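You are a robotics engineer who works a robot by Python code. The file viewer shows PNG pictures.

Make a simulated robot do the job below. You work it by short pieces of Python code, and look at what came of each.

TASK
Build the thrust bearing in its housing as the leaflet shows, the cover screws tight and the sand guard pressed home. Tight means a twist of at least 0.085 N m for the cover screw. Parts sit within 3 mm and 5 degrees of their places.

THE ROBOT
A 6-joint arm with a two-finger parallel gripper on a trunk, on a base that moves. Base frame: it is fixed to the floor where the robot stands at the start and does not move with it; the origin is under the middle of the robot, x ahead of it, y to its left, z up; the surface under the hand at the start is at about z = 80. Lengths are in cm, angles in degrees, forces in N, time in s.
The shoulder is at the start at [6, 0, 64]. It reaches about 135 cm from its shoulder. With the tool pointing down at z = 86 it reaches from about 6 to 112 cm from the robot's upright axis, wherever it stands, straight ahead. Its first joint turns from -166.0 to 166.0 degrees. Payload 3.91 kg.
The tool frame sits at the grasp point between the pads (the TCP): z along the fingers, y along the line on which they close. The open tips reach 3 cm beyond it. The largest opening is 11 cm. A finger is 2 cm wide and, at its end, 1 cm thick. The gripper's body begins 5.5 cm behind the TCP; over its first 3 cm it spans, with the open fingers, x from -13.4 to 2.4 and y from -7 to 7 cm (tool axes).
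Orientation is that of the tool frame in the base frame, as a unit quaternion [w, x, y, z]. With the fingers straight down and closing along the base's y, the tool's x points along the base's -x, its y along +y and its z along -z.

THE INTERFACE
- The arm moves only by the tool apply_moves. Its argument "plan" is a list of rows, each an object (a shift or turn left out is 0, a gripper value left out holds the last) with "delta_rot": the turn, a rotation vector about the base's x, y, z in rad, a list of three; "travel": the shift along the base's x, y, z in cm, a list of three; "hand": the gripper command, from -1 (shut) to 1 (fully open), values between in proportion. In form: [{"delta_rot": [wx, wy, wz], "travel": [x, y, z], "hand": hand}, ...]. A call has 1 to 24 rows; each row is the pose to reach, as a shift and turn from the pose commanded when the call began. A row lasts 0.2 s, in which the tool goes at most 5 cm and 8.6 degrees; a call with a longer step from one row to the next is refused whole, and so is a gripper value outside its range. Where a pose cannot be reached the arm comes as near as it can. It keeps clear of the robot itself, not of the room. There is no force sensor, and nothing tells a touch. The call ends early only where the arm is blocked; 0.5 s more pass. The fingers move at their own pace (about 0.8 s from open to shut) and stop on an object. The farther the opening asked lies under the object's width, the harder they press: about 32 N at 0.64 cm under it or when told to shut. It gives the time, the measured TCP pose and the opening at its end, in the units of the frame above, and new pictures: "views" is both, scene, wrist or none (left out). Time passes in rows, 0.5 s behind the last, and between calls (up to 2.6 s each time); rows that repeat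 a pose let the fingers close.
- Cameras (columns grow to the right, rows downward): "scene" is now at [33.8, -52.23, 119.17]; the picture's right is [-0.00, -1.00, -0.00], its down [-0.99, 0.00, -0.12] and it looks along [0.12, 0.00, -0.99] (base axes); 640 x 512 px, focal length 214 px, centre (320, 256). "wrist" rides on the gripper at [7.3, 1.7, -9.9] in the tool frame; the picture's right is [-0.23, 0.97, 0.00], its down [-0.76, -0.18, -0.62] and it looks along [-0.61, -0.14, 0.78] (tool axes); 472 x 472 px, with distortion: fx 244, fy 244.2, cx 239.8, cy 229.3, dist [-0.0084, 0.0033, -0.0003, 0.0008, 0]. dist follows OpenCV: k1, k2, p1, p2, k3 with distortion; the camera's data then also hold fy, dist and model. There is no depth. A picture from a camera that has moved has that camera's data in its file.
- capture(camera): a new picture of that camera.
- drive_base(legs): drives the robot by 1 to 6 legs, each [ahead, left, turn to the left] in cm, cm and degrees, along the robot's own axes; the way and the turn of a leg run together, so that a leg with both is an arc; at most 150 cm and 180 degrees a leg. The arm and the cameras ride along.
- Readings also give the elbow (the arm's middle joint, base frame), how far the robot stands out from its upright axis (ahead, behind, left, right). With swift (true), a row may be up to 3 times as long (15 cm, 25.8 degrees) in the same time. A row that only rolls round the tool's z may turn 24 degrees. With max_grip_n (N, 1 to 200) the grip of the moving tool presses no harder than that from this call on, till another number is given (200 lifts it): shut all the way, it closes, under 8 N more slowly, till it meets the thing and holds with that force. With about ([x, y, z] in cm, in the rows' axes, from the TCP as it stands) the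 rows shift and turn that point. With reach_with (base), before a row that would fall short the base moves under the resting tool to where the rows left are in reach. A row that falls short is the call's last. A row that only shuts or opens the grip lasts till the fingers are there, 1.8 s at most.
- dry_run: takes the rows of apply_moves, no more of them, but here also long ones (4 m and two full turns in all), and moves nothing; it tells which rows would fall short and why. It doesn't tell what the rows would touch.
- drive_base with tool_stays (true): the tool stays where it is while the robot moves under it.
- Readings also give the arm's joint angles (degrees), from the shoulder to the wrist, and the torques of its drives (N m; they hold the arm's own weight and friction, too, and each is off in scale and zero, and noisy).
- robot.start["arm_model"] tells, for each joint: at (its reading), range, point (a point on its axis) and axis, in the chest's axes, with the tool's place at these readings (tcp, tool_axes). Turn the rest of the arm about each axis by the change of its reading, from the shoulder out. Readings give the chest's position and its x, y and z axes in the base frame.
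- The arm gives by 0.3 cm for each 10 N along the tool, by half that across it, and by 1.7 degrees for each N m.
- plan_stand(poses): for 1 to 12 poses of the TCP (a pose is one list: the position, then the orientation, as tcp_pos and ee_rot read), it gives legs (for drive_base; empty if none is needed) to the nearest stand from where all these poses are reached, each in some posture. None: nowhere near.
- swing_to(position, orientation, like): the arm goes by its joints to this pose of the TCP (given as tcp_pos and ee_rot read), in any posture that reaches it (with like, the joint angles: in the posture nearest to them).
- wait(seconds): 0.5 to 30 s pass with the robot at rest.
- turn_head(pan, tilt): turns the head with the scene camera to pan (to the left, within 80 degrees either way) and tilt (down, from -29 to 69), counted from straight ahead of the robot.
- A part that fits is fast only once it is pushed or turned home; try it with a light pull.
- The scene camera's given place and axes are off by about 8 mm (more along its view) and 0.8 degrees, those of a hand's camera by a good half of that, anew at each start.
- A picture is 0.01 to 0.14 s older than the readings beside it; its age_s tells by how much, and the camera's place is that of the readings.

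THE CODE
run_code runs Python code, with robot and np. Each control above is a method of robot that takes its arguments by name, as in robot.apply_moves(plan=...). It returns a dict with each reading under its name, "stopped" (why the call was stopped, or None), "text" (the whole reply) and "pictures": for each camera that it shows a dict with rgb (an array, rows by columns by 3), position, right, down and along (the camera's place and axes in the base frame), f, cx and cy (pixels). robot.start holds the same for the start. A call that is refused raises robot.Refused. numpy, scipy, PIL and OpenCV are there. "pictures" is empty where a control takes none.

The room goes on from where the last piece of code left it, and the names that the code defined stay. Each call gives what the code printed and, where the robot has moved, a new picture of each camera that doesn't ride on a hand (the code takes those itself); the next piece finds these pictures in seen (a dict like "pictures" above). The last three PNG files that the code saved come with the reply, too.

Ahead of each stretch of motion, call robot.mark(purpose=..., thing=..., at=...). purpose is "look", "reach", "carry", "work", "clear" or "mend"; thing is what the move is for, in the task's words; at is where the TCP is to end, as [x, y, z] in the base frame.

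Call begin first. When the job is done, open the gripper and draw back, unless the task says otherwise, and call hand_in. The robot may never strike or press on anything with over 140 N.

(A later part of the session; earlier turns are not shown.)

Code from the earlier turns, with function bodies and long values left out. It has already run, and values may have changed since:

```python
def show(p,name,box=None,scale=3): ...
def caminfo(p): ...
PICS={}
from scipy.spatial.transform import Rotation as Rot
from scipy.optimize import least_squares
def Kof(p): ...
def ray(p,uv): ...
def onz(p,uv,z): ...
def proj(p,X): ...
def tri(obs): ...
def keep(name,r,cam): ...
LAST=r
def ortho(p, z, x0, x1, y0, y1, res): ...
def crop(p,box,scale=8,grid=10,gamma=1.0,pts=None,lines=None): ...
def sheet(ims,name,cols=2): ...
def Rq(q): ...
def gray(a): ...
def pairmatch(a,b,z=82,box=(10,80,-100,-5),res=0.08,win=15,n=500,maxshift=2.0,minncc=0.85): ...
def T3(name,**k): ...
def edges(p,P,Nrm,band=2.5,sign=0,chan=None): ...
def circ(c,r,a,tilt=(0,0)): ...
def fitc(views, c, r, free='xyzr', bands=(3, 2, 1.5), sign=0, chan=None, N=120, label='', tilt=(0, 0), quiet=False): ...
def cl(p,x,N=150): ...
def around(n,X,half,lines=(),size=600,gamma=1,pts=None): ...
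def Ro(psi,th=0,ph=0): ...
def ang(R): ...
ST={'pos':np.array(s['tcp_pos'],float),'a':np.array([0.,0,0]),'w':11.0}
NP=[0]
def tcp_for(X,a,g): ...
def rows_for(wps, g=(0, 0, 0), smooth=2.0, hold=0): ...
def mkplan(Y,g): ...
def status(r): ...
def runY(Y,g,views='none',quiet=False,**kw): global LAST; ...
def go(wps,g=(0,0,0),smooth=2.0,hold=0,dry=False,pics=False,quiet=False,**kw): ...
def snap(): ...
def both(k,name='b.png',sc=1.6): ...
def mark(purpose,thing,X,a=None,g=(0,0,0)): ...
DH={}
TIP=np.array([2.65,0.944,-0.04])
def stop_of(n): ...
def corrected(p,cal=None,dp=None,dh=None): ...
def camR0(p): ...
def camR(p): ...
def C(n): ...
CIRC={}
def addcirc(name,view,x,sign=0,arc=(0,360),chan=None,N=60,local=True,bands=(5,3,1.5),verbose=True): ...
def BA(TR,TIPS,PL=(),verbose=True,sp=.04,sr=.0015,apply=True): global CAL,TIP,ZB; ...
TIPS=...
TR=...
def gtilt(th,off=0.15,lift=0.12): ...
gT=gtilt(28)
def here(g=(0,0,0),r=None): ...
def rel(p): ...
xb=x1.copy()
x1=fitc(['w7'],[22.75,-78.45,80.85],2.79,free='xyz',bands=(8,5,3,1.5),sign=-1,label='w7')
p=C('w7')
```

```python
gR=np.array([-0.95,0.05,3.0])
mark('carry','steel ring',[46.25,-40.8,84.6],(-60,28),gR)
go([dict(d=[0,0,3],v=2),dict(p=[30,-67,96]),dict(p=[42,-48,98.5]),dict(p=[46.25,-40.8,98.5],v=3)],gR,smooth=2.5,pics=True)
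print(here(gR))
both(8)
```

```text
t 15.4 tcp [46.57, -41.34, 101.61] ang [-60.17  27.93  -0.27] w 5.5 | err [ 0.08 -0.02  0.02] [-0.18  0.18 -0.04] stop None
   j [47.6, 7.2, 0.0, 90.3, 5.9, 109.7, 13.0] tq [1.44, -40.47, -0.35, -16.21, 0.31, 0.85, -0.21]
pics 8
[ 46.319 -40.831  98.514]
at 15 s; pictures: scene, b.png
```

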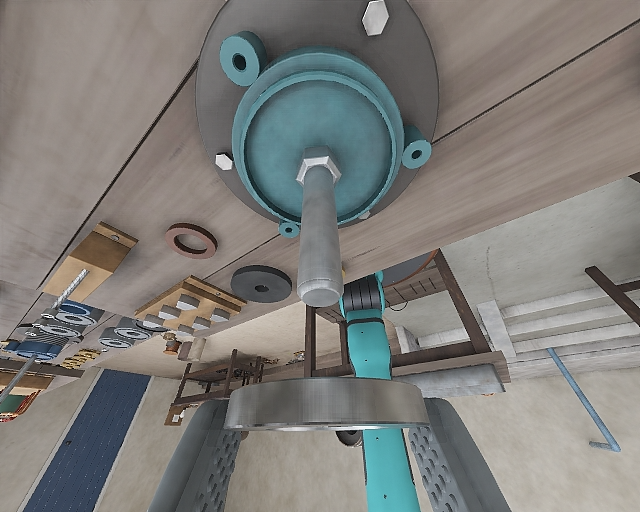

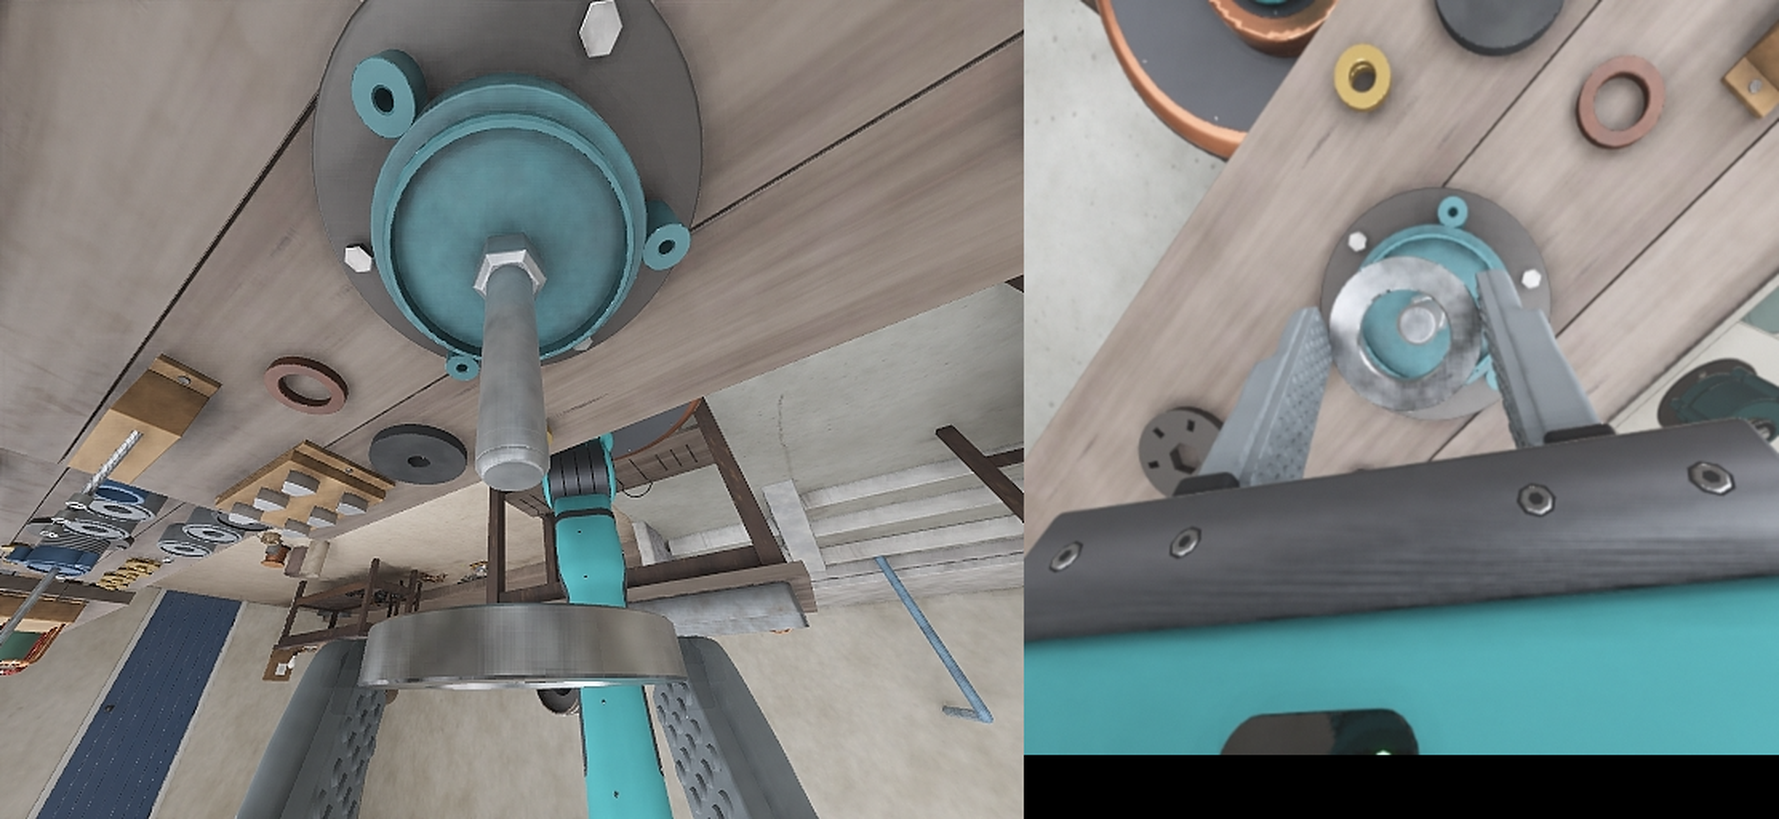

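```python
HE={}
for c,ns in(('scene',['s2','s3','s4','s6','s7','s8']),('wrist',['w0','w3','w4','w6','w7','w8'])):
    L=[rel(PICS[n]) for n in ns];HE[c]=(np.mean([l[0] for l in L],0),Rot.from_matrix([l[1] for l in L]).mean().as_matrix());print(c,HE[c][0],np.std([l[0] for l in L],0))
def fuse(sn,wn):
    ps=[PICS[sn],PICS[wn]]
    for p in ps: p.setdefault('raw',{k:np.array(p[k]).copy() for k in('position','right','down','along','tcp','q')})
    Rs=[Rq(ps[0]['raw']['q'])]+[camR0(p['raw'])@HE[p['cam']][1].T for p in ps];R=Rot.from_matrix(Rs).mean().as_matrix()
    Ts=[ps[0]['raw']['tcp']]+[p['raw']['position']-R@HE[p['cam']][0] for p in ps];T=np.mean(Ts,0)
    for p in ps:
        Rc=R@HE[p['cam']][1];p.update(position=T+R@HE[p['cam']][0],right=Rc[:,0],down=Rc[:,1],along=Rc[:,2],tcp=T,q=np.roll(Rot.from_matrix(R).as_quat(),1));p.pop('R_',None)
    return np.std(Ts,0)
print(fuse('s2','w0'))
for k in range(3,9): print(k,fuse('s%d'%k,'w%d'%k))
def snap():
    NP[0]+=1;k=NP[0]+2
    keep('s%d'%k,robot.capture(camera='scene'),'scene');keep('w%d'%k,robot.capture(camera='wrist'),'wrist');fuse('s%d'%k,'w%d'%k)
    DH['s%d'%k]=DH.get('s%d'%(k-1),DH['s3']).copy();print('pics',k);return k
for k in range(4,9): DH['s%d'%k]=DH['s3'].copy()
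lug=[[52.7,-43.65,84.3],[40.5,-44.95,84.3],[45.4,-33.8,84.3]]
for i,l in enumerate(lug):
    for v in [['s0','s1','w0','s8'],['s0','s1','s2','w0','s8'],['s0','s1','s2','s8','w8']][i]:
        addcirc('lugh%d'%i,v,l+[0.33],sign=1,N=16,bands=(4,2.5,1.2))
addcirc('shaft','w8',CIRC['shaft']['x'],sign=0,N=24,bands=(2,1.2))
sheet([around('s8',[46.2,-40.8,85],9,[list(l)+[.33] for l in lug]+[CIRC['shaft']['x']],size=900),around('w8',[46.2,-40.8,85],11,[list(l)+[.33] for l in lug]+[CIRC['shaft']['x']],size=900),crop(PICS['s8'],(275,130,365,220),10),crop(PICS['s8'],(275,240,365,330),10)],'f.png')
```

```text
scene [-7.055  0.026 -2.749] [0.043 0.034 0.032]
wrist [ 7.302  1.703 -9.876] [0.043 0.04  0.056]
[0.036 0.019 0.038]
3 [0.016 0.035 0.016]
4 [0.015 0.008 0.039]
5 [0.015 0.008 0.039]
6 [0.021 0.004 0.02 ]
7 [0.028 0.009 0.028]
8 [0.033 0.027 0.033]
lugh0 s0 [ 52.745 -43.616  84.3     0.331] 16
lugh0 s1 [ 52.764 -43.627  84.3     0.327] 16
lugh0 w0 [ 52.68  -43.632  84.3     0.328] 16
lugh0 s8 [ 52.914 -43.735  84.3     0.307] 15
lugh1 s0 [ 40.524 -45.068  84.3     0.347] 16
lugh1 s1 [ 40.527 -45.045  84.3     0.326] 16
lugh1 s2 [ 40.543 -45.114  84.3     0.347] 16
lugh1 w0 [ 40.428 -45.05   84.3     0.288] 16
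lugh1 s8 [ 40.863 -45.104  84.3     0.321] 15
lugh2 s0 [ 45.397 -33.777  84.3     0.35 ] 16
lugh2 s1 [ 45.423 -33.769  84.3     0.324] 16
lugh2 s2 [ 45.462 -33.819  84.3     0.37 ] 16
lugh2 s8 [ 45.731 -33.865  84.3     0.327] 16
lugh2 w8 [ 45.591 -33.709  84.3     0.32 ] 16
shaft w8 [ 46.403 -40.731  95.241   0.821] 24
at 15 s; pictures: f.png
```

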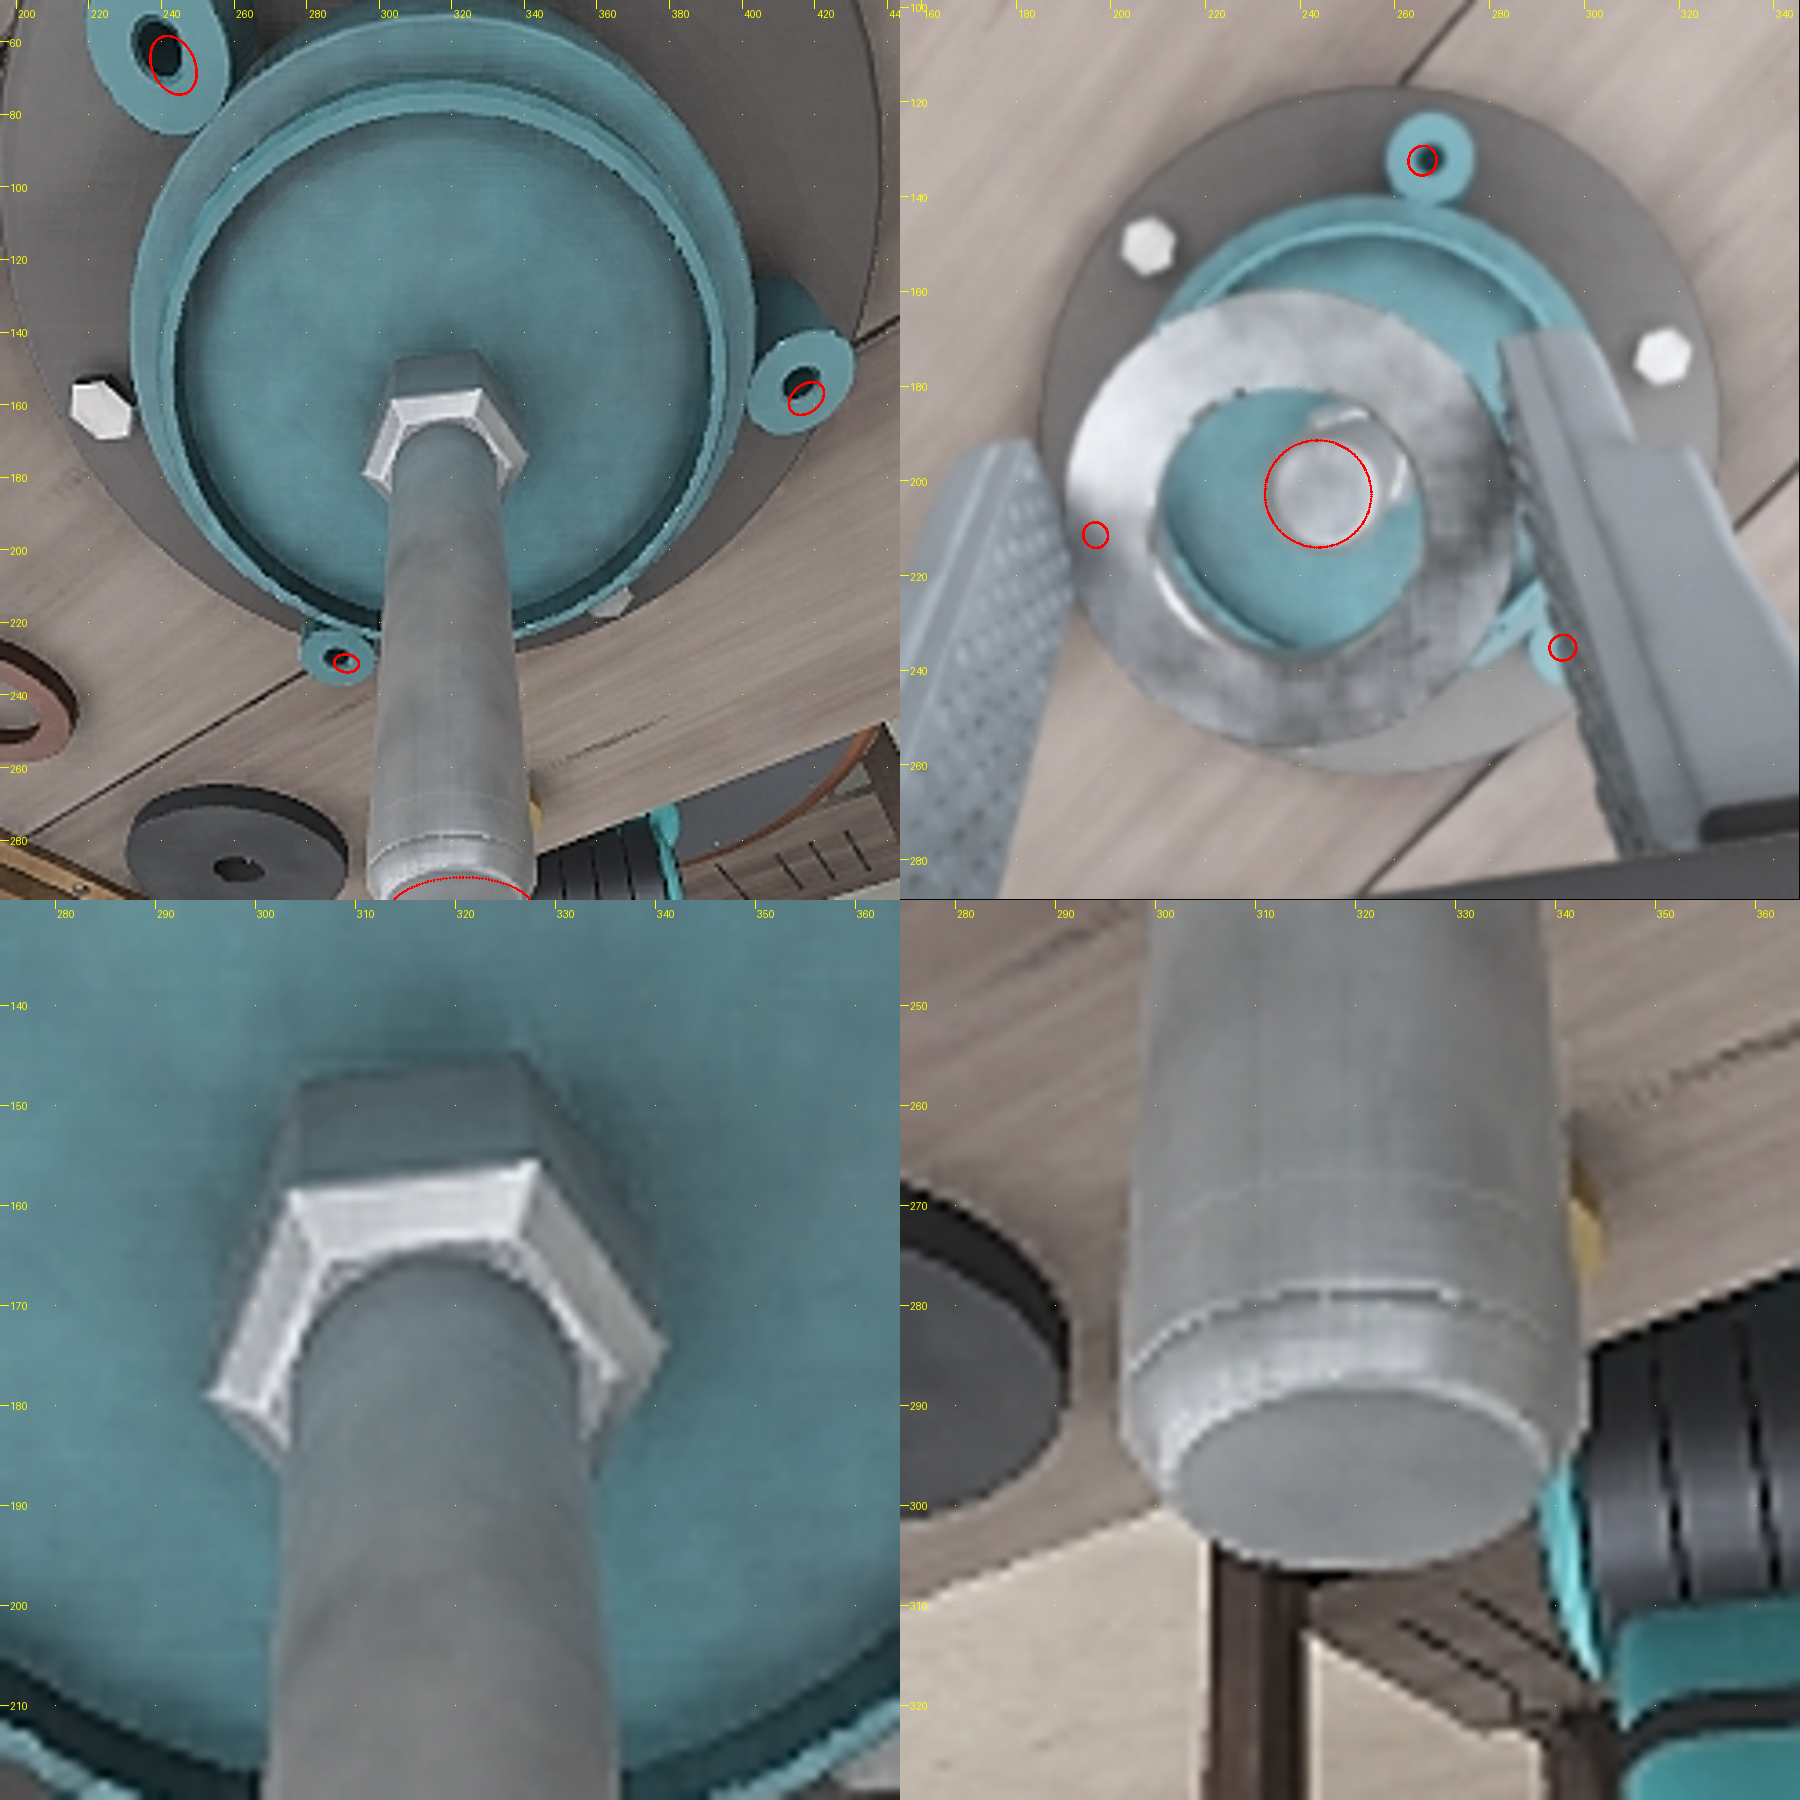

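```python
TIPS+=[('s6',-1,1,(207.3,399.6)),('s6',-1,-1,(442.3,397.2)),('s6',1,-1,(430.2,434.6)),('s6',1,1,(217.6,437.2)),('w6',1,-1,(169.6,193.6)),('w6',-1,-1,(182.6,220.0)),('w6',1,1,(297.2,166.6)),('w6',-1,1,(298.8,198.3)),
       ('w8',1,-1,(183.6,191.0)),('w8',1,1,(282.3,170.0))]
for v in('w4','w6'): addcirc('ring2',v,[22.78,-78.5,80.85,2.79],sign=-1,bands=(4,2,1.5))
addcirc('ring2','s4',[22.78,-78.5,80.85,2.79],sign=-1,bands=(5,3,1.5),N=120)
for v in('s0','s1','s2','s8','w8','w0'): addcirc('dark',v,[43.2,-17.2,81.25,4.8],sign=0,bands=(2.5,1.5)) if v in('s0','s1','s2','w0') and False else None
for v in('s0','s1','s2','w8','w0'): addcirc('brass',v,[35.8,-26.2,81.6,2.15],sign=-1,chan=(1,1,-2),bands=(3,1.5),N=30)
for a,b in(('s0','w8'),('s1','w8'),('s0','s8'),('s8','w8')):
    m=pairmatch(a,b,z=81.2,box=(25,65,-60,-10),res=0.06,win=12,maxshift=1.0,minncc=.88);print(a,b,len(m));TR+=m
X=BA(TR,TIPS,sp=.03,sr=.0012)
```

```text
ring2 w4 [ 22.824 -78.527  80.85    2.797] 35
ring2 w6 [ 22.734 -78.512  80.85    2.796] 59
ring2 s4 [ 22.861 -78.643  80.85    2.782] 51
brass s0 [ 35.774 -26.369  81.6     2.14 ] 27
brass s1 [ 35.764 -26.372  81.6     2.131] 30
brass s2 [ 35.834 -26.398  81.6     2.129] 27
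brass w8 [ 35.873 -26.385  81.6     2.125] 24
brass w0 [ 35.72  -26.399  81.6     2.277] 28
s0 w8 56
s1 w8 58
s0 s8 44
s8 w8 53
scene [-0.23  -0.954  0.906] [-0.064  0.727  0.167] [ 0.001 -0.58  -0.743] sd [0.021 0.03  0.057] [0.1   0.044 0.052]
wrist [ 0.271 -0.185  0.467] [ 0.13   0.08  -0.222] [ 0.003 -0.17  -0.139] sd [0.016 0.046 0.066] [0.089 0.061 0.049]
tip [2.995 0.967 0.102] [0.057 0.006 0.01 ] bench 80.000 +-5.000 median 0.08215543430505079 tips 1.6894997371412046
 stop 0 [0.012 0.021 0.01 ] [-0.061 -0.021 -0.034] [array([0.014, 0.172]), array([-0.006,  0.156]), array([-0.027,  0.145])]
 stop 3 [ 0.001 -0.015 -0.02 ] [ 0.028 -0.036 -0.018] [array([ 0.048, -0.044])]
 stop 4 [-0.047  0.011  0.002] [ 0.004 -0.027  0.01 ] [array([ 0.104, -0.173])]
 stop 6 [ 0.047 -0.011 -0.002] [-0.003 -0.016 -0.002] [array([0.028, 0.025])]
 stop 8 [-0.013 -0.006  0.01 ] [-0.004  0.065  0.043] [array([ 0.076, -0.258])]
  ring [ 16.06  -78.82   80.655   2.798] sd [0.035 0.036 0.06 ] {'s0': 0.23, 's2': 0.27, 'w0': 0.2, 's3': 0.37, 'w3': 0.25}
  ringi [ 16.069 -78.834  80.596   1.693] sd [0.035 0.036 0.06 ] {'s0': 0.34, 's2': 0.33, 'w0': 0.27, 's3': 0.26, 'w3': 0.27}
  shaft [ 46.341 -40.742  95.026   0.833] sd [0.031 0.035 0.073] {'s0': 0.14, 's1': 0.25, 'w0': 0.36, 'w8': 0.23}
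  hub [ 42.529 -67.763  81.041   4.592] sd [0.054 0.06  0.13 ] {'s0': 0.16, 's2': 0.16, 'w0': 0.14}
  lugh0 [ 52.802 -43.641  84.103   0.312] sd [0.042 0.046 0.115] {'s0': 0.19, 's1': 0.15, 'w0': 0.13, 's8': 0.16}
  lugh1 [ 40.566 -45.036  84.028   0.334] sd [0.035 0.036 0.074] {'s0': 0.12, 's1': 0.24, 's2': 0.27, 'w0': 0.23, 's8': 0.23}
  lugh2 [ 45.506 -33.692  84.069   0.347] sd [0.039 0.049 0.083] {'s0': 0.23, 's1': 0.22, 's2': 0.32, 's8': 0.3, 'w8': 0.3}
  ring2 [ 22.747 -78.505  80.743   2.797] sd [0.028 0.033 0.068] {'w4': 0.18, 'w6': 0.2, 's4': 0.35}
  brass [ 35.822 -26.375  81.495   2.143] sd [0.043 0.058 0.09 ] {'s0': 0.21, 's1': 0.23, 's2': 0.22, 'w8': 0.27, 'w0': 0.84}
at 15 s; pictures: none, as the robot has not moved
```

```python
for n,sx,sy,uv in TIPS:
    c=C(n);print(n,sx,sy,(proj(c,c['Rt']@np.array([sx*TIP[1],sy*(PICS[n]['width']/2+TIP[2]),TIP[0]])+c['T'])[0]-uv).round(1),end=' | ')
print()
p=C('s8')
st=fitc(['s8'],[46.33,-40.75,95.1],.7,free='xyr',bands=(4,2,1.2),label='top s8')
for z in(95.0,95.1,95.2): fitc(['s8'],[46.33,-40.75,z],.72,free='xyr',bands=(4,2,1.2),label='top s8')
fitc(['s8','w8'],[46.33,-40.75,95.1],.74,free='xyzr',bands=(3,2,1.2),label='top s8 w8')
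AX=np.array([46.31,-40.77])
def hexfit(obs,x0,free=(0,1,2,3,4)):
    x0=np.array(x0,float);free=list(free)
    def res(y):
        x=x0.copy();x[free]=y;o=[]
        for n,uv in obs:
            a=np.radians(x[4]+60*np.arange(6));U=proj(C(n),x[:3]+x[3]*np.c_[np.cos(a),np.sin(a),0*a]);d=U-uv;o.append(d[np.argmin((d**2).sum(1))])
        return np.ravel(o)
    so=least_squares(res,x0[free]);x=x0.copy();x[free]=so.x;print(x,so.fun.round(1));return x
hx=[('s8',(303.3,158.4)),('s8',(328.2,155.3)),('s8',(341.2,174.3)),('s8',(295.0,179.0))]
hexfit(hx,[46.31,-40.77,85.7,1.5,-35],(2,3,4))
H=hexfit(hx,[46.31,-40.77,85.7,1.5,-35])
hexfit([('s8',(304.0,147.5)),('s8',(326.5,144.7))],[H[0],H[1],84,H[3],H[4]],(2,))
hexfit([('s8',(307,165.5)),('s8',(326,163.2)),('s8',(336,177)),('s8',(300.5,180.6))],[H[0],H[1],86,1.2,H[4]],(2,3))
rim_i=fitc([('s8',-170,50)],[*AX,84.6],5.15,free='xyzr',bands=(3,2,1.2),sign=1,label='rim in')
rim_o=fitc([('s8',-130,10)],[*AX,84.6],5.45,free='zr',bands=(3,2,1.2),sign=-1,label='rim out')
fl=fitc([('s8',-170,50)],[*AX,84.07],6.05,free='r',bands=(3,2,1.2),sign=-1,label='flange')
def heldfit(k,c0,r,views,**kw):
    x=fitc(views,c0,r,**kw);p=C('w%d'%k);return x,(x[:3]-p['T'])@p['Rt']
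c0=here(gR)+[0,0,.8]
x,t=heldfit(8,c0,2.797,[('w8',0,360)],free='xy',bands=(3,1.5));print(t)
xb,tb=heldfit(8,c0-[0,0,.8],2.797,[('s8',-140,20)],free='z',bands=(4,2));print(tb)
sheet([around('s8',[46.2,-40.8,85],9,[rim_i,rim_o,fl],size=900),crop(PICS['s8'],(200,340,450,470),3.6,lines=[cl(p,x),cl(p,xb)])],'f.png')
```

```text
s2 -1 1 [-1.7 -0.3] | s2 1 1 [-1.7  0.4] | s2 -1 -1 [ 1.7 -0.5] | s2 1 -1 [1.3 0.3] | w0 1 -1 [ 0.2 -0.1] | w0 -1 -1 [ 0.  -0.4] | w0 1 1 [-0.4  0.2] | w0 -1 1 [ 0.1 -0.6] | s3 -1 1 [ 0.5 -0.1] | s3 -1 -1 [-1.  -0.5] | s3 1 -1 [-0.6  0.2] | s3 1 1 [ 1.1 -0.3] | w3 1 -1 [ 0.8 -0.1] | w3 -1 -1 [-0.7 -0.1] | w3 1 1 [0.4 0.2] | w3 -1 1 [ 1.1 -1. ] | s6 -1 1 [ 0.7 -0.3] | s6 -1 -1 [-1.  -0.1] | s6 1 -1 [-0.9  0.4] | s6 1 1 [1.1 0.1] | w6 1 -1 [ 0.3 -0.1] | w6 -1 -1 [-0.5 -0.3] | w6 1 1 [-0.9  0.7] | w6 -1 1 [ 0.2 -0.8] | w8 1 -1 [-0.9 -0.2] | w8 1 1 [-0.7  0.3] | 
top s8 c [ 46.255 -40.738  95.1  ] r 0.787  n 120 inl 0.84 med 0.23
top s8 c [ 46.162 -40.579  95.   ] r 0.803  n 120 inl 0.82 med 0.23
top s8 c [ 46.257 -40.737  95.1  ] r 0.785  n 120 inl 0.82 med 0.23
top s8 c [ 46.35  -40.896  95.2  ] r 0.769  n 120 inl 0.84 med 0.23
top s8 w8 c [ 46.336 -40.724  95.115] r 0.816  n 240 inl 0.75 med 0.22
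[ 46.31  -40.77   85.692   1.617 -23.846] [-0.2 -0.3 -0.3  0.2 -0.2  0.1 -0.2 -0. ]
[ 48.568 -44.534  93.273   0.727 -23.555] [-0.  -0.2 -0.1  0.2  0.1 -0.   0.1  0.1]
[ 48.568 -44.534  92.566   0.727 -23.555] [ 0.  -0.1  0.7  0.1]
[ 48.568 -44.534  93.406   0.55  -23.555] [-0.1 -0.3 -0.4 -0.  -0.2  0.2 -0.   0.2]
rim in c [ -89.959  183.771 -396.55 ] r 175.988  n 73 inl 0.99 med 0.16
rim out c [ 46.31  -40.77   84.347] r 5.457  n 46 inl 0.57 med 0.34
flange c [ 46.31 -40.77  84.07] r 6.133  n 73 inl 0.82 med 0.33
 c [ 46.23  -40.828  99.314] r 2.797  n 119 inl 0.65 med 0.37
[-0.588  0.005  2.313]
 c [ 46.319 -40.831  98.531] r 2.797  n 48 inl 0.42 med 0.65
[-0.997  0.085  2.982]
at 15 s; pictures: f.png
```

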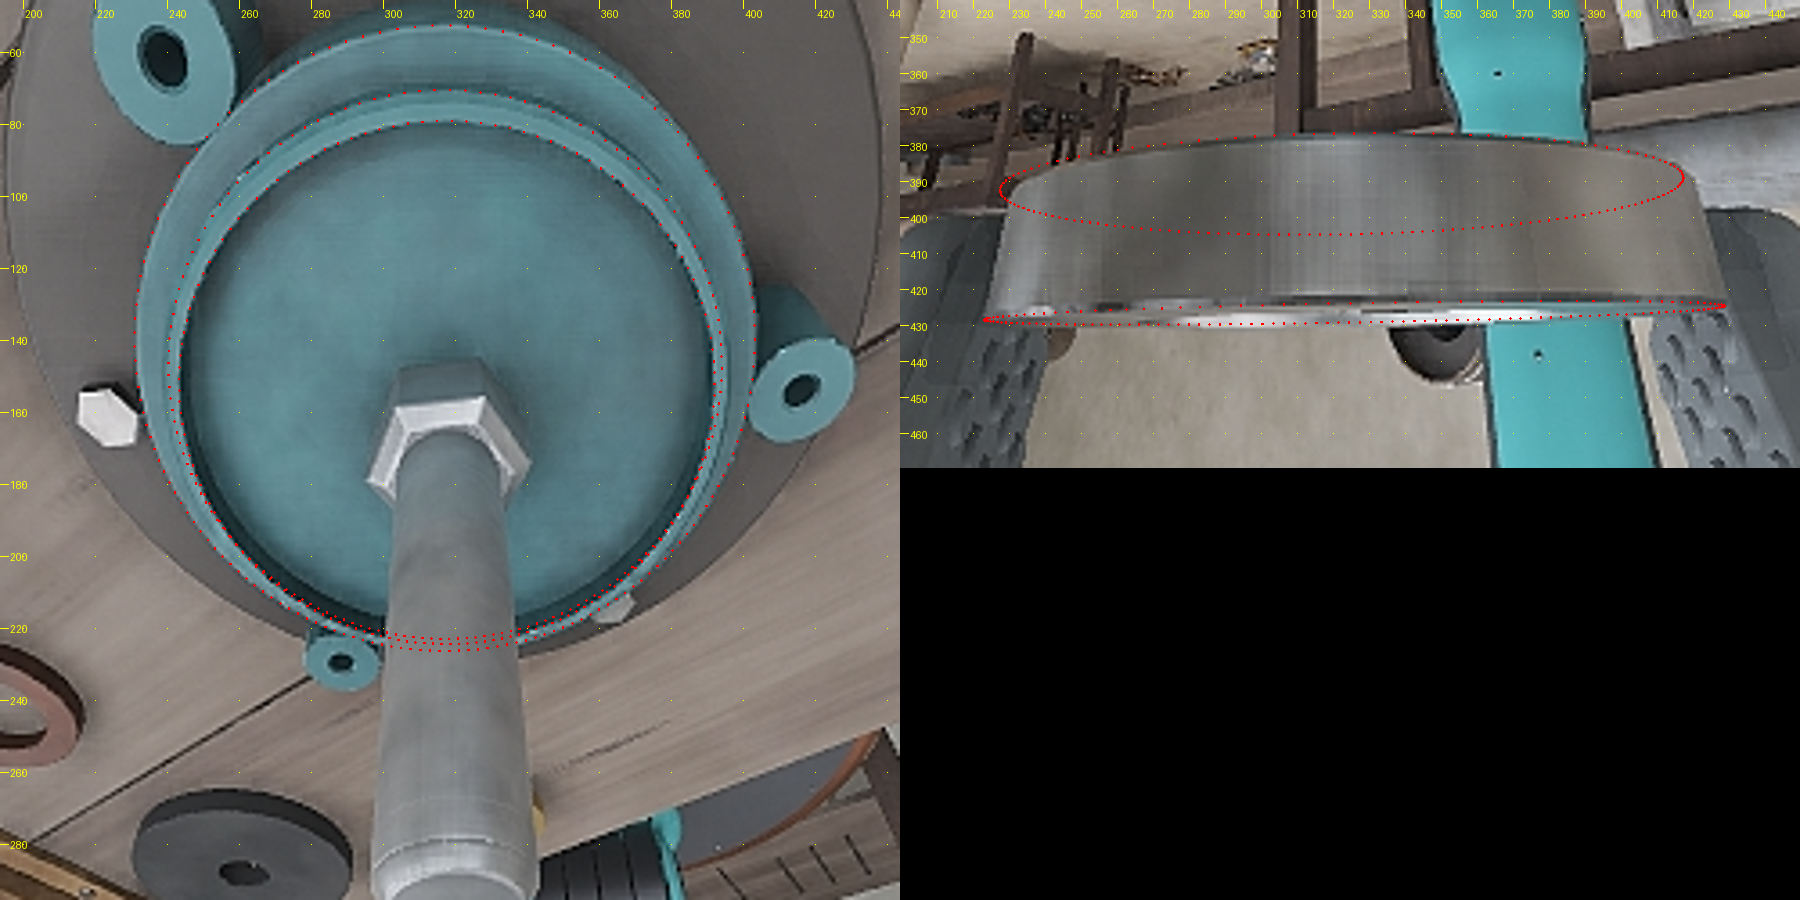

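```python
AX=np.array([46.32,-40.76]);gR=np.array([-0.96,0.02,3.02])
def now(g=(0,0,0),k=None):
    c=C('w%d'%(k or NP[0]+2));return c['T']+c['Rt']@np.array(g,float)
def cmdpt(g): return ST['pos']+Ro(*ST['a'])@np.array(g,float)
print(now(gR),cmdpt(gR))
go([dict(p=[*AX,96],v=2),dict(p=[*AX,86.3],v=2.5)],gR,pics=True)
print(now(gR),cmdpt(gR))
both(9)
```

```text
[ 46.238 -40.82   98.515] [ 46.224 -40.815  98.478]
t 17.5 tcp [46.59, -41.08, 89.44] ang [-60.17  27.93  -0.27] w 5.5 | err [0.   0.18 0.02] [-0.18  0.18 -0.04] stop None
   j [47.5, 8.9, 0.0, 101.1, 5.7, 97.2, 11.9] tq [1.97, -40.86, -0.31, -16.15, 0.26, 0.92, -0.38]
pics 9
[ 46.246 -40.587  86.346] [ 46.32 -40.76  86.3 ]
at 17 s; pictures: scene, b.png
```

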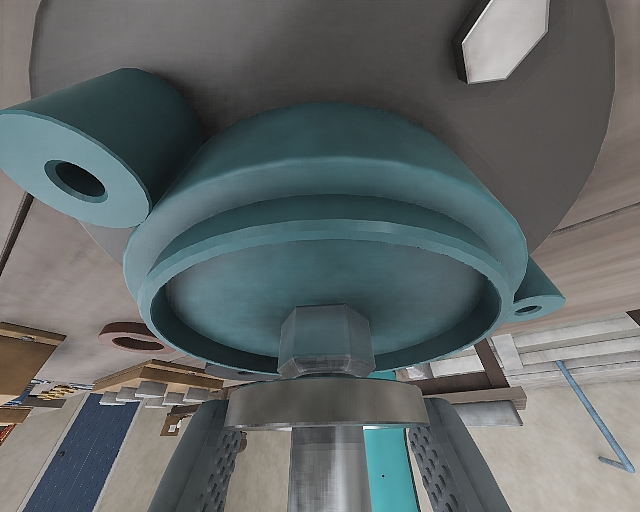

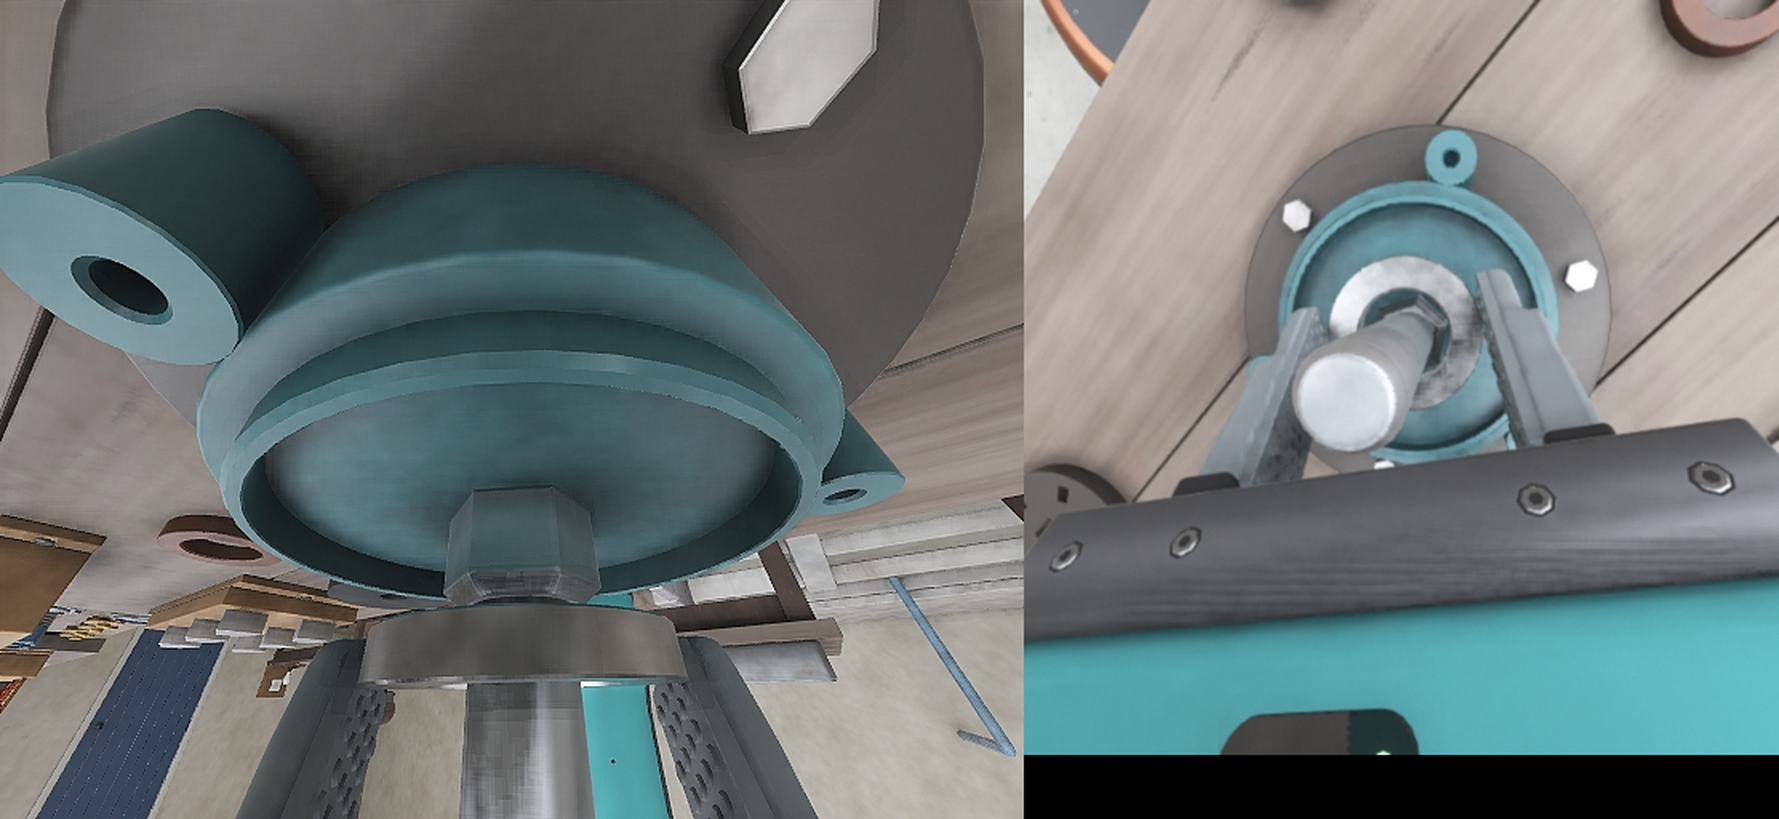

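```python
p=C('s9')
x1=fitc([('s9',-175,55),('w9',20,220)],[*AX,84.7],5.15,free='xyzr',bands=(6,3,1.5),sign=1,label='rim in')
x2=fitc(['w9'],[*AX,95.1],.8,free='xyz',bands=(10,5,2),sign=0,label='shaft top')
x3=fitc(['w9'],now(gR)+[0,0,.8],1.69,free='xy',bands=(3,1.5),sign=1,label='ring hole')
def hexl(c,z,r,a0): 
    a=np.radians(a0+60*np.arange(7));P=np.c_[c[0]+r*np.cos(a),c[1]+r*np.sin(a),z+0*a];return np.vstack([np.linspace(P[i],P[i+1],14) for i in range(6)])
L=[hexl(AX,85.69,1.617,-23.7),hexl(AX,84.1,1.617,-23.7),hexl(AX,86.0,1.22,-23.7)]
sheet([crop(PICS['s9'],(260,280,400,420),6.4,lines=[proj(p,l) for l in L]),crop(PICS['w9'],(155,150,295,290),6.4,lines=[proj(C('w9'),l) for l in L]+[cl(C('w9'),x2),cl(C('w9'),x3)]),crop(PICS['s9'],(120,180,540,400),2.1,grid=50,lines=[cl(p,x1)])],'f.png')
```

```text
rim in c [ 46.305 -40.775  84.832] r 5.239  n 136 inl 0.80 med 0.20
shaft top c [ 46.321 -40.669  95.261] r 0.800  n 116 inl 0.72 med 0.24
ring hole c [ 46.202 -40.538  87.146] r 1.690  n 97 inl 0.49 med 0.51
at 17 s; pictures: f.png
```

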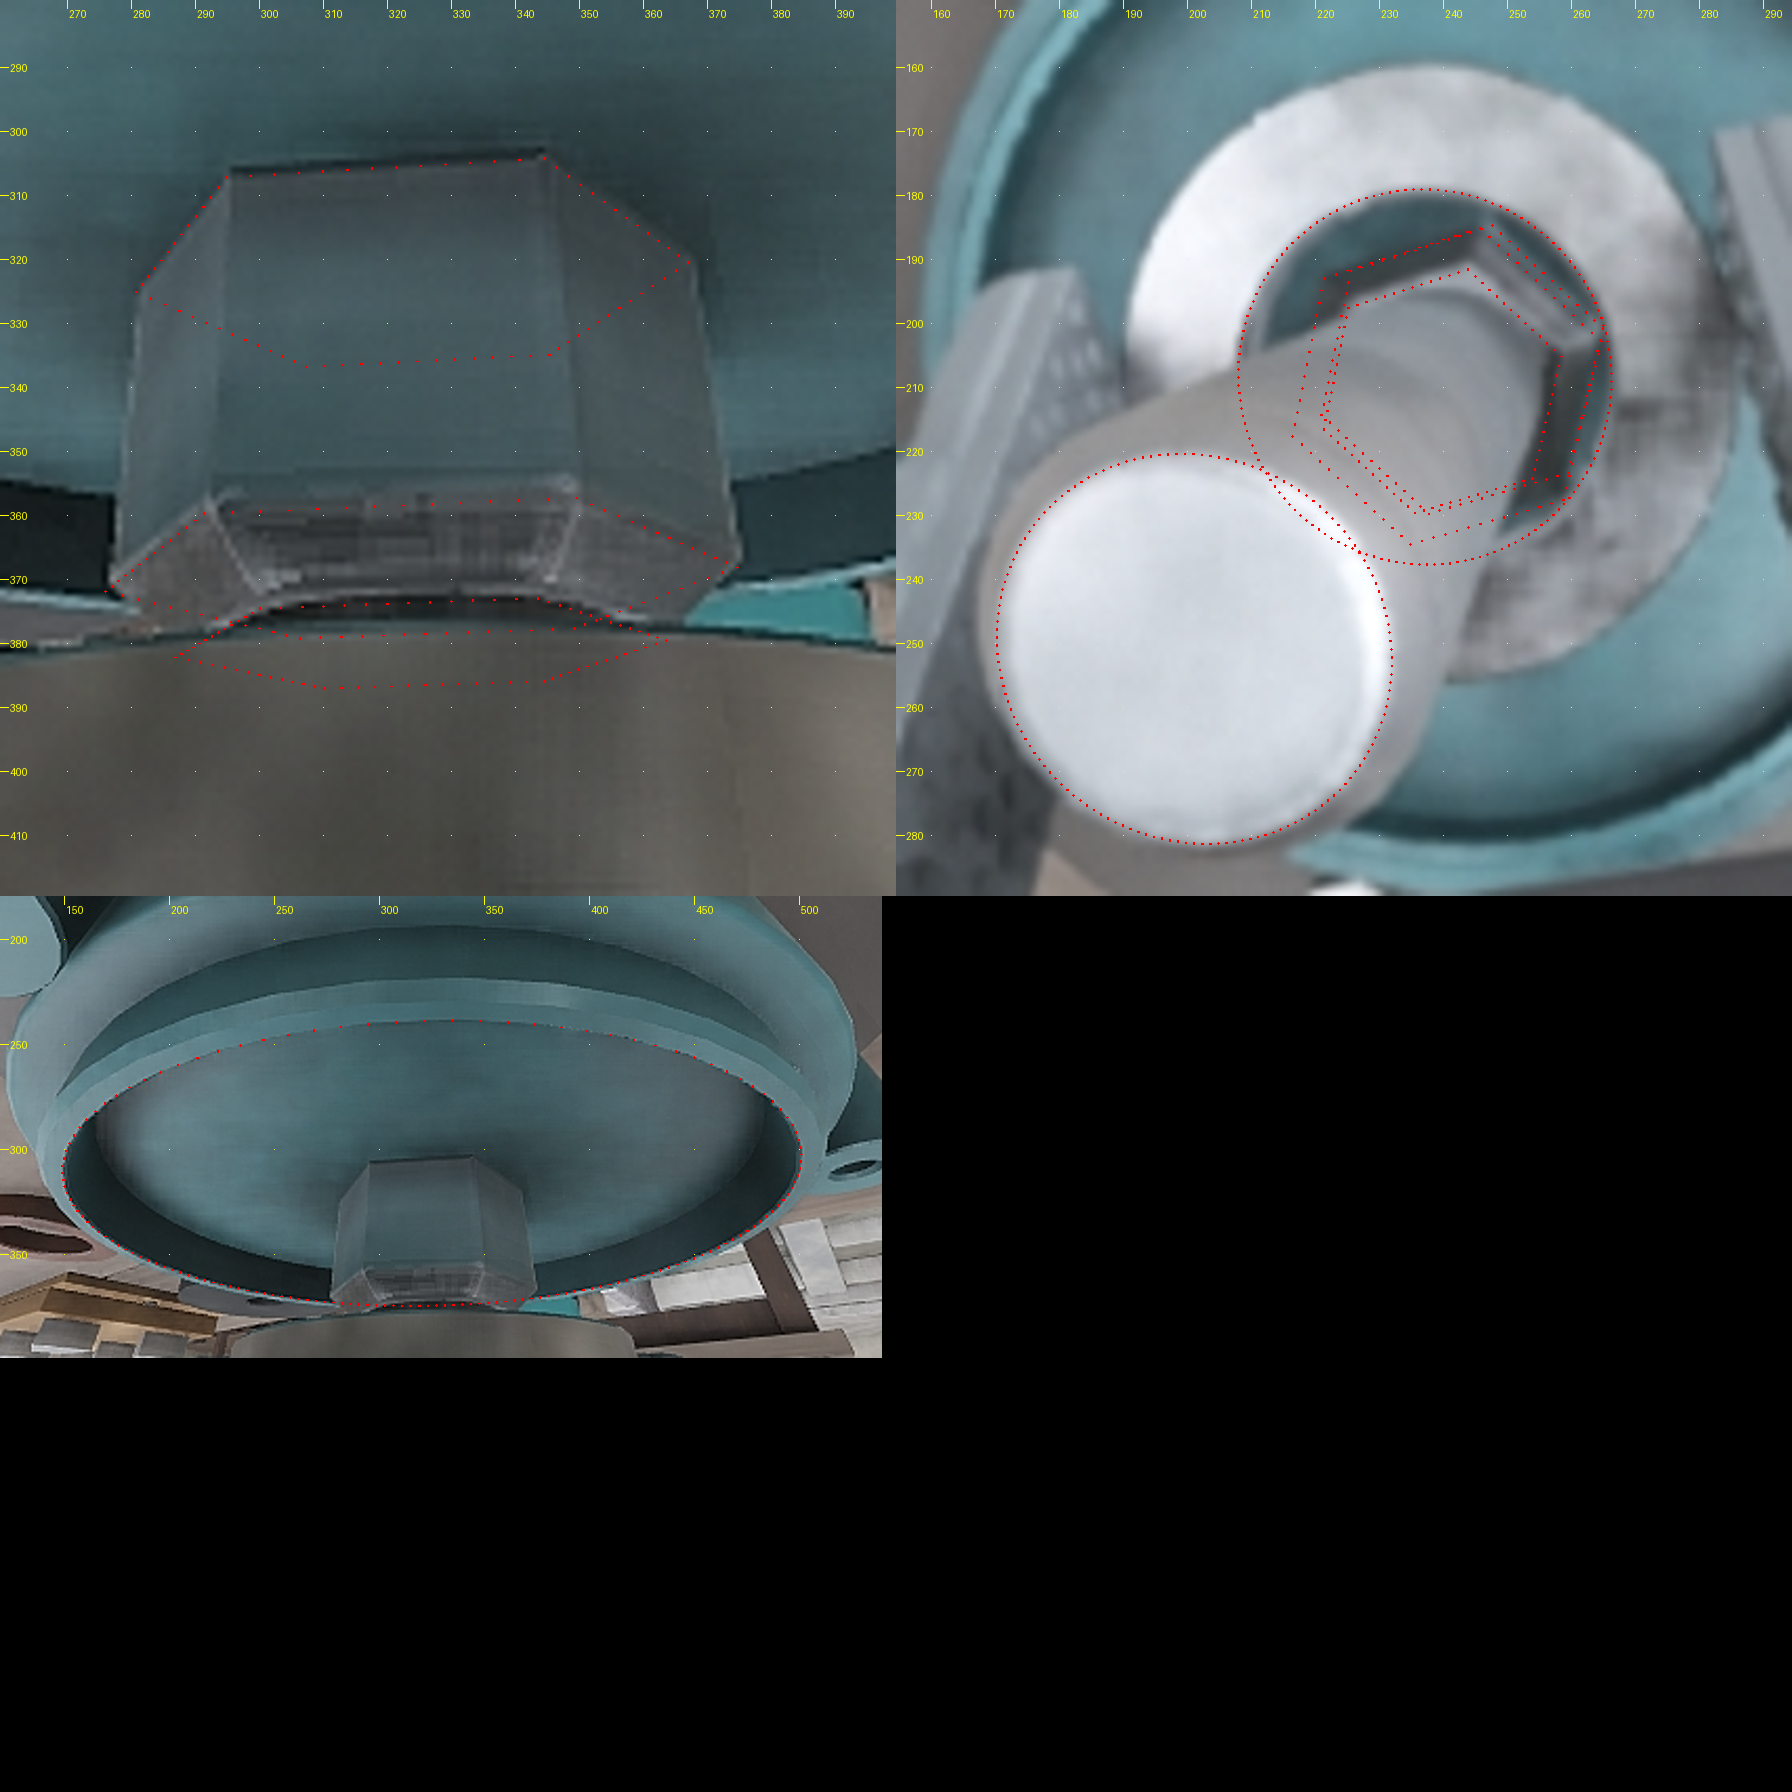

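```python
AX=np.array([46.315,-40.76]);ZF=84.07
e=np.array([46.23,-40.57])-AX
go([dict(d=[-e[0],-e[1],-0.15],n=1.5),dict(d=[0,0,ZF-86.346+0.15],v=.8)],gR,smooth=1,pics=True)
print(now(gR),cmdpt(gR))
both(10)
```

```text
t 19.0 tcp [46.64, -41.18, 87.17] ang [-60.17  27.93  -0.27] w 5.5 | err [-0.03  0.27  0.03] [-0.18  0.18 -0.04] stop None
   j [47.5, 9.7, 0.0, 102.5, 5.6, 95.0, 11.6] tq [2.6, -40.82, 0.36, -15.69, 0.18, 0.48, -0.3]
pics 10
[ 46.347 -40.731  84.086] [ 46.405 -40.95   84.024]
at 19 s; pictures: scene, b.png
```

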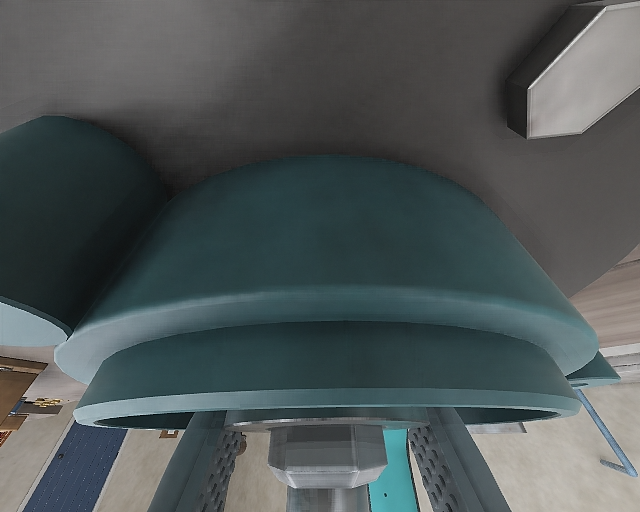

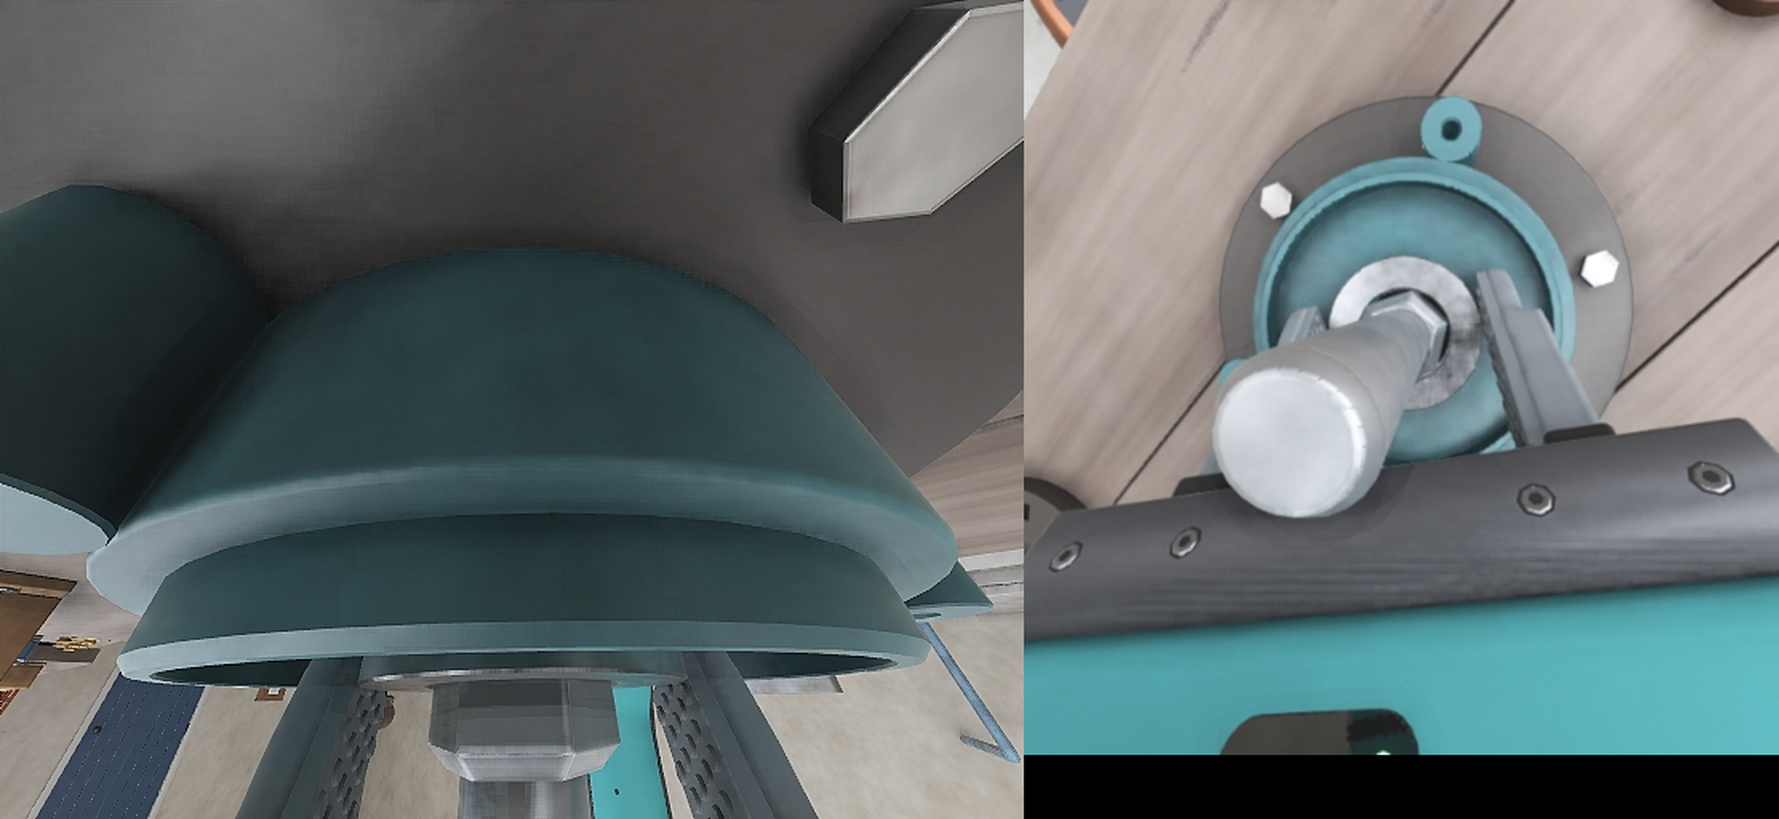

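```python
cx=fitc(['s0','s2','w0',('s3',0,360),('w3',150,300)],[28.8,-61.5,81.1],4.8,bands=(3,2,1.2),label='carrier top')
cb=fitc([('s3',-140,-20),('w3',-170,-70)],[*cx[:2],79.9],cx[3],free='z',bands=(4,2,1.2),sign=1,label='bottom')
def polyfit(views,poly,x0,free=(0,1,2,3),bands=(2.5,1.5),sign=0,M=10,label='',chan=None,quiet=False):
    # poly: list of segments ((x0,y0,z0),(x1,y1,z1)) in the part's frame, counter-clockwise; x=[x,y,z,yaw deg,scale]
    S=np.array(poly,float);t=np.linspace(.15,.85,M)[None,:,None];P=(S[:,:1]*(1-t)+S[:,1:]*t).reshape(-1,3)
    T=np.repeat(S[:,1]-S[:,0],M,0);T/=np.linalg.norm(T,axis=1)[:,None];Nn=np.c_[T[:,1],-T[:,0],0*T[:,0]]
    x=np.array((list(x0)+[1])[:5],float);free=list(free)
    def W(x):
        R=Rot.from_euler('z',x[3],degrees=True).as_matrix();return x[:3]+x[4]*P@R.T,(Nn@R.T,T@R.T)
    for band in bands:
        Pw,N2=W(x);E=[(C(v),)+edges(C(v),Pw,N2,band,sign,chan) for v in views]
        def res(y):
            z=x.copy();z[free]=y;Pw=W(z)[0];return np.concatenate([((proj(p,Pw[ok])-uv[ok])*n[ok]).sum(1) for p,uv,n,ok,b in E])
        so=least_squares(res,x[free],loss='cauchy',f_scale=.35);x[free]=so.x
    if not quiet: print(label,x,'n',len(so.fun),'inl %.2f'%np.mean(abs(so.fun)<.5))
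    return x,W(x)[0]
def segs(V): V=[list(v)+[0]*(3-len(v)) for v in V];return [(V[i],V[(i+1)%len(V)]) for i in range(len(V))]
def rot2(v,a): a=np.radians(a);return [v[0]*np.cos(a)-v[1]*np.sin(a),v[0]*np.sin(a)+v[1]*np.cos(a)]
HEXP=segs([rot2([1.7,0],60*i) for i in range(6)])
hx,HP=polyfit(['s0','s2','w0','s3','w3'],HEXP,[*cx[:3],2,1],free=(3,4),sign=1,label='hex')
def slots(r0=2.95,r1=4.05,w=.7): return sum([segs([rot2(v,30+60*i) for v in((r0,-w/2),(r1,-w/2),(r1,w/2),(r0,w/2))]) for i in range(6)],[])
sx,SP=polyfit(['s0','s2','w0','s3','w3'],slots(),[*cx[:3],2,1],free=(0,1,2,3,4),sign=1,M=4,label='slots')
sheet([around(n,cx[:3],5.5,[cx,HP,SP],size=800) for n in('s2','s3','w3','w0')],'f.png')
```

```text
carrier top c [ 28.833 -61.532  81.217] r 4.793  n 500 inl 0.78 med 0.24
bottom c [ 28.833 -61.532  80.013] r 4.793  n 72 inl 0.81 med 0.33
hex [ 28.833 -61.532  81.217   1.619   0.967] n 277 inl 0.93
slots [ 28.836 -61.515  81.214   2.295   0.984] n 431 inl 0.94
at 19 s; pictures: f.png
```

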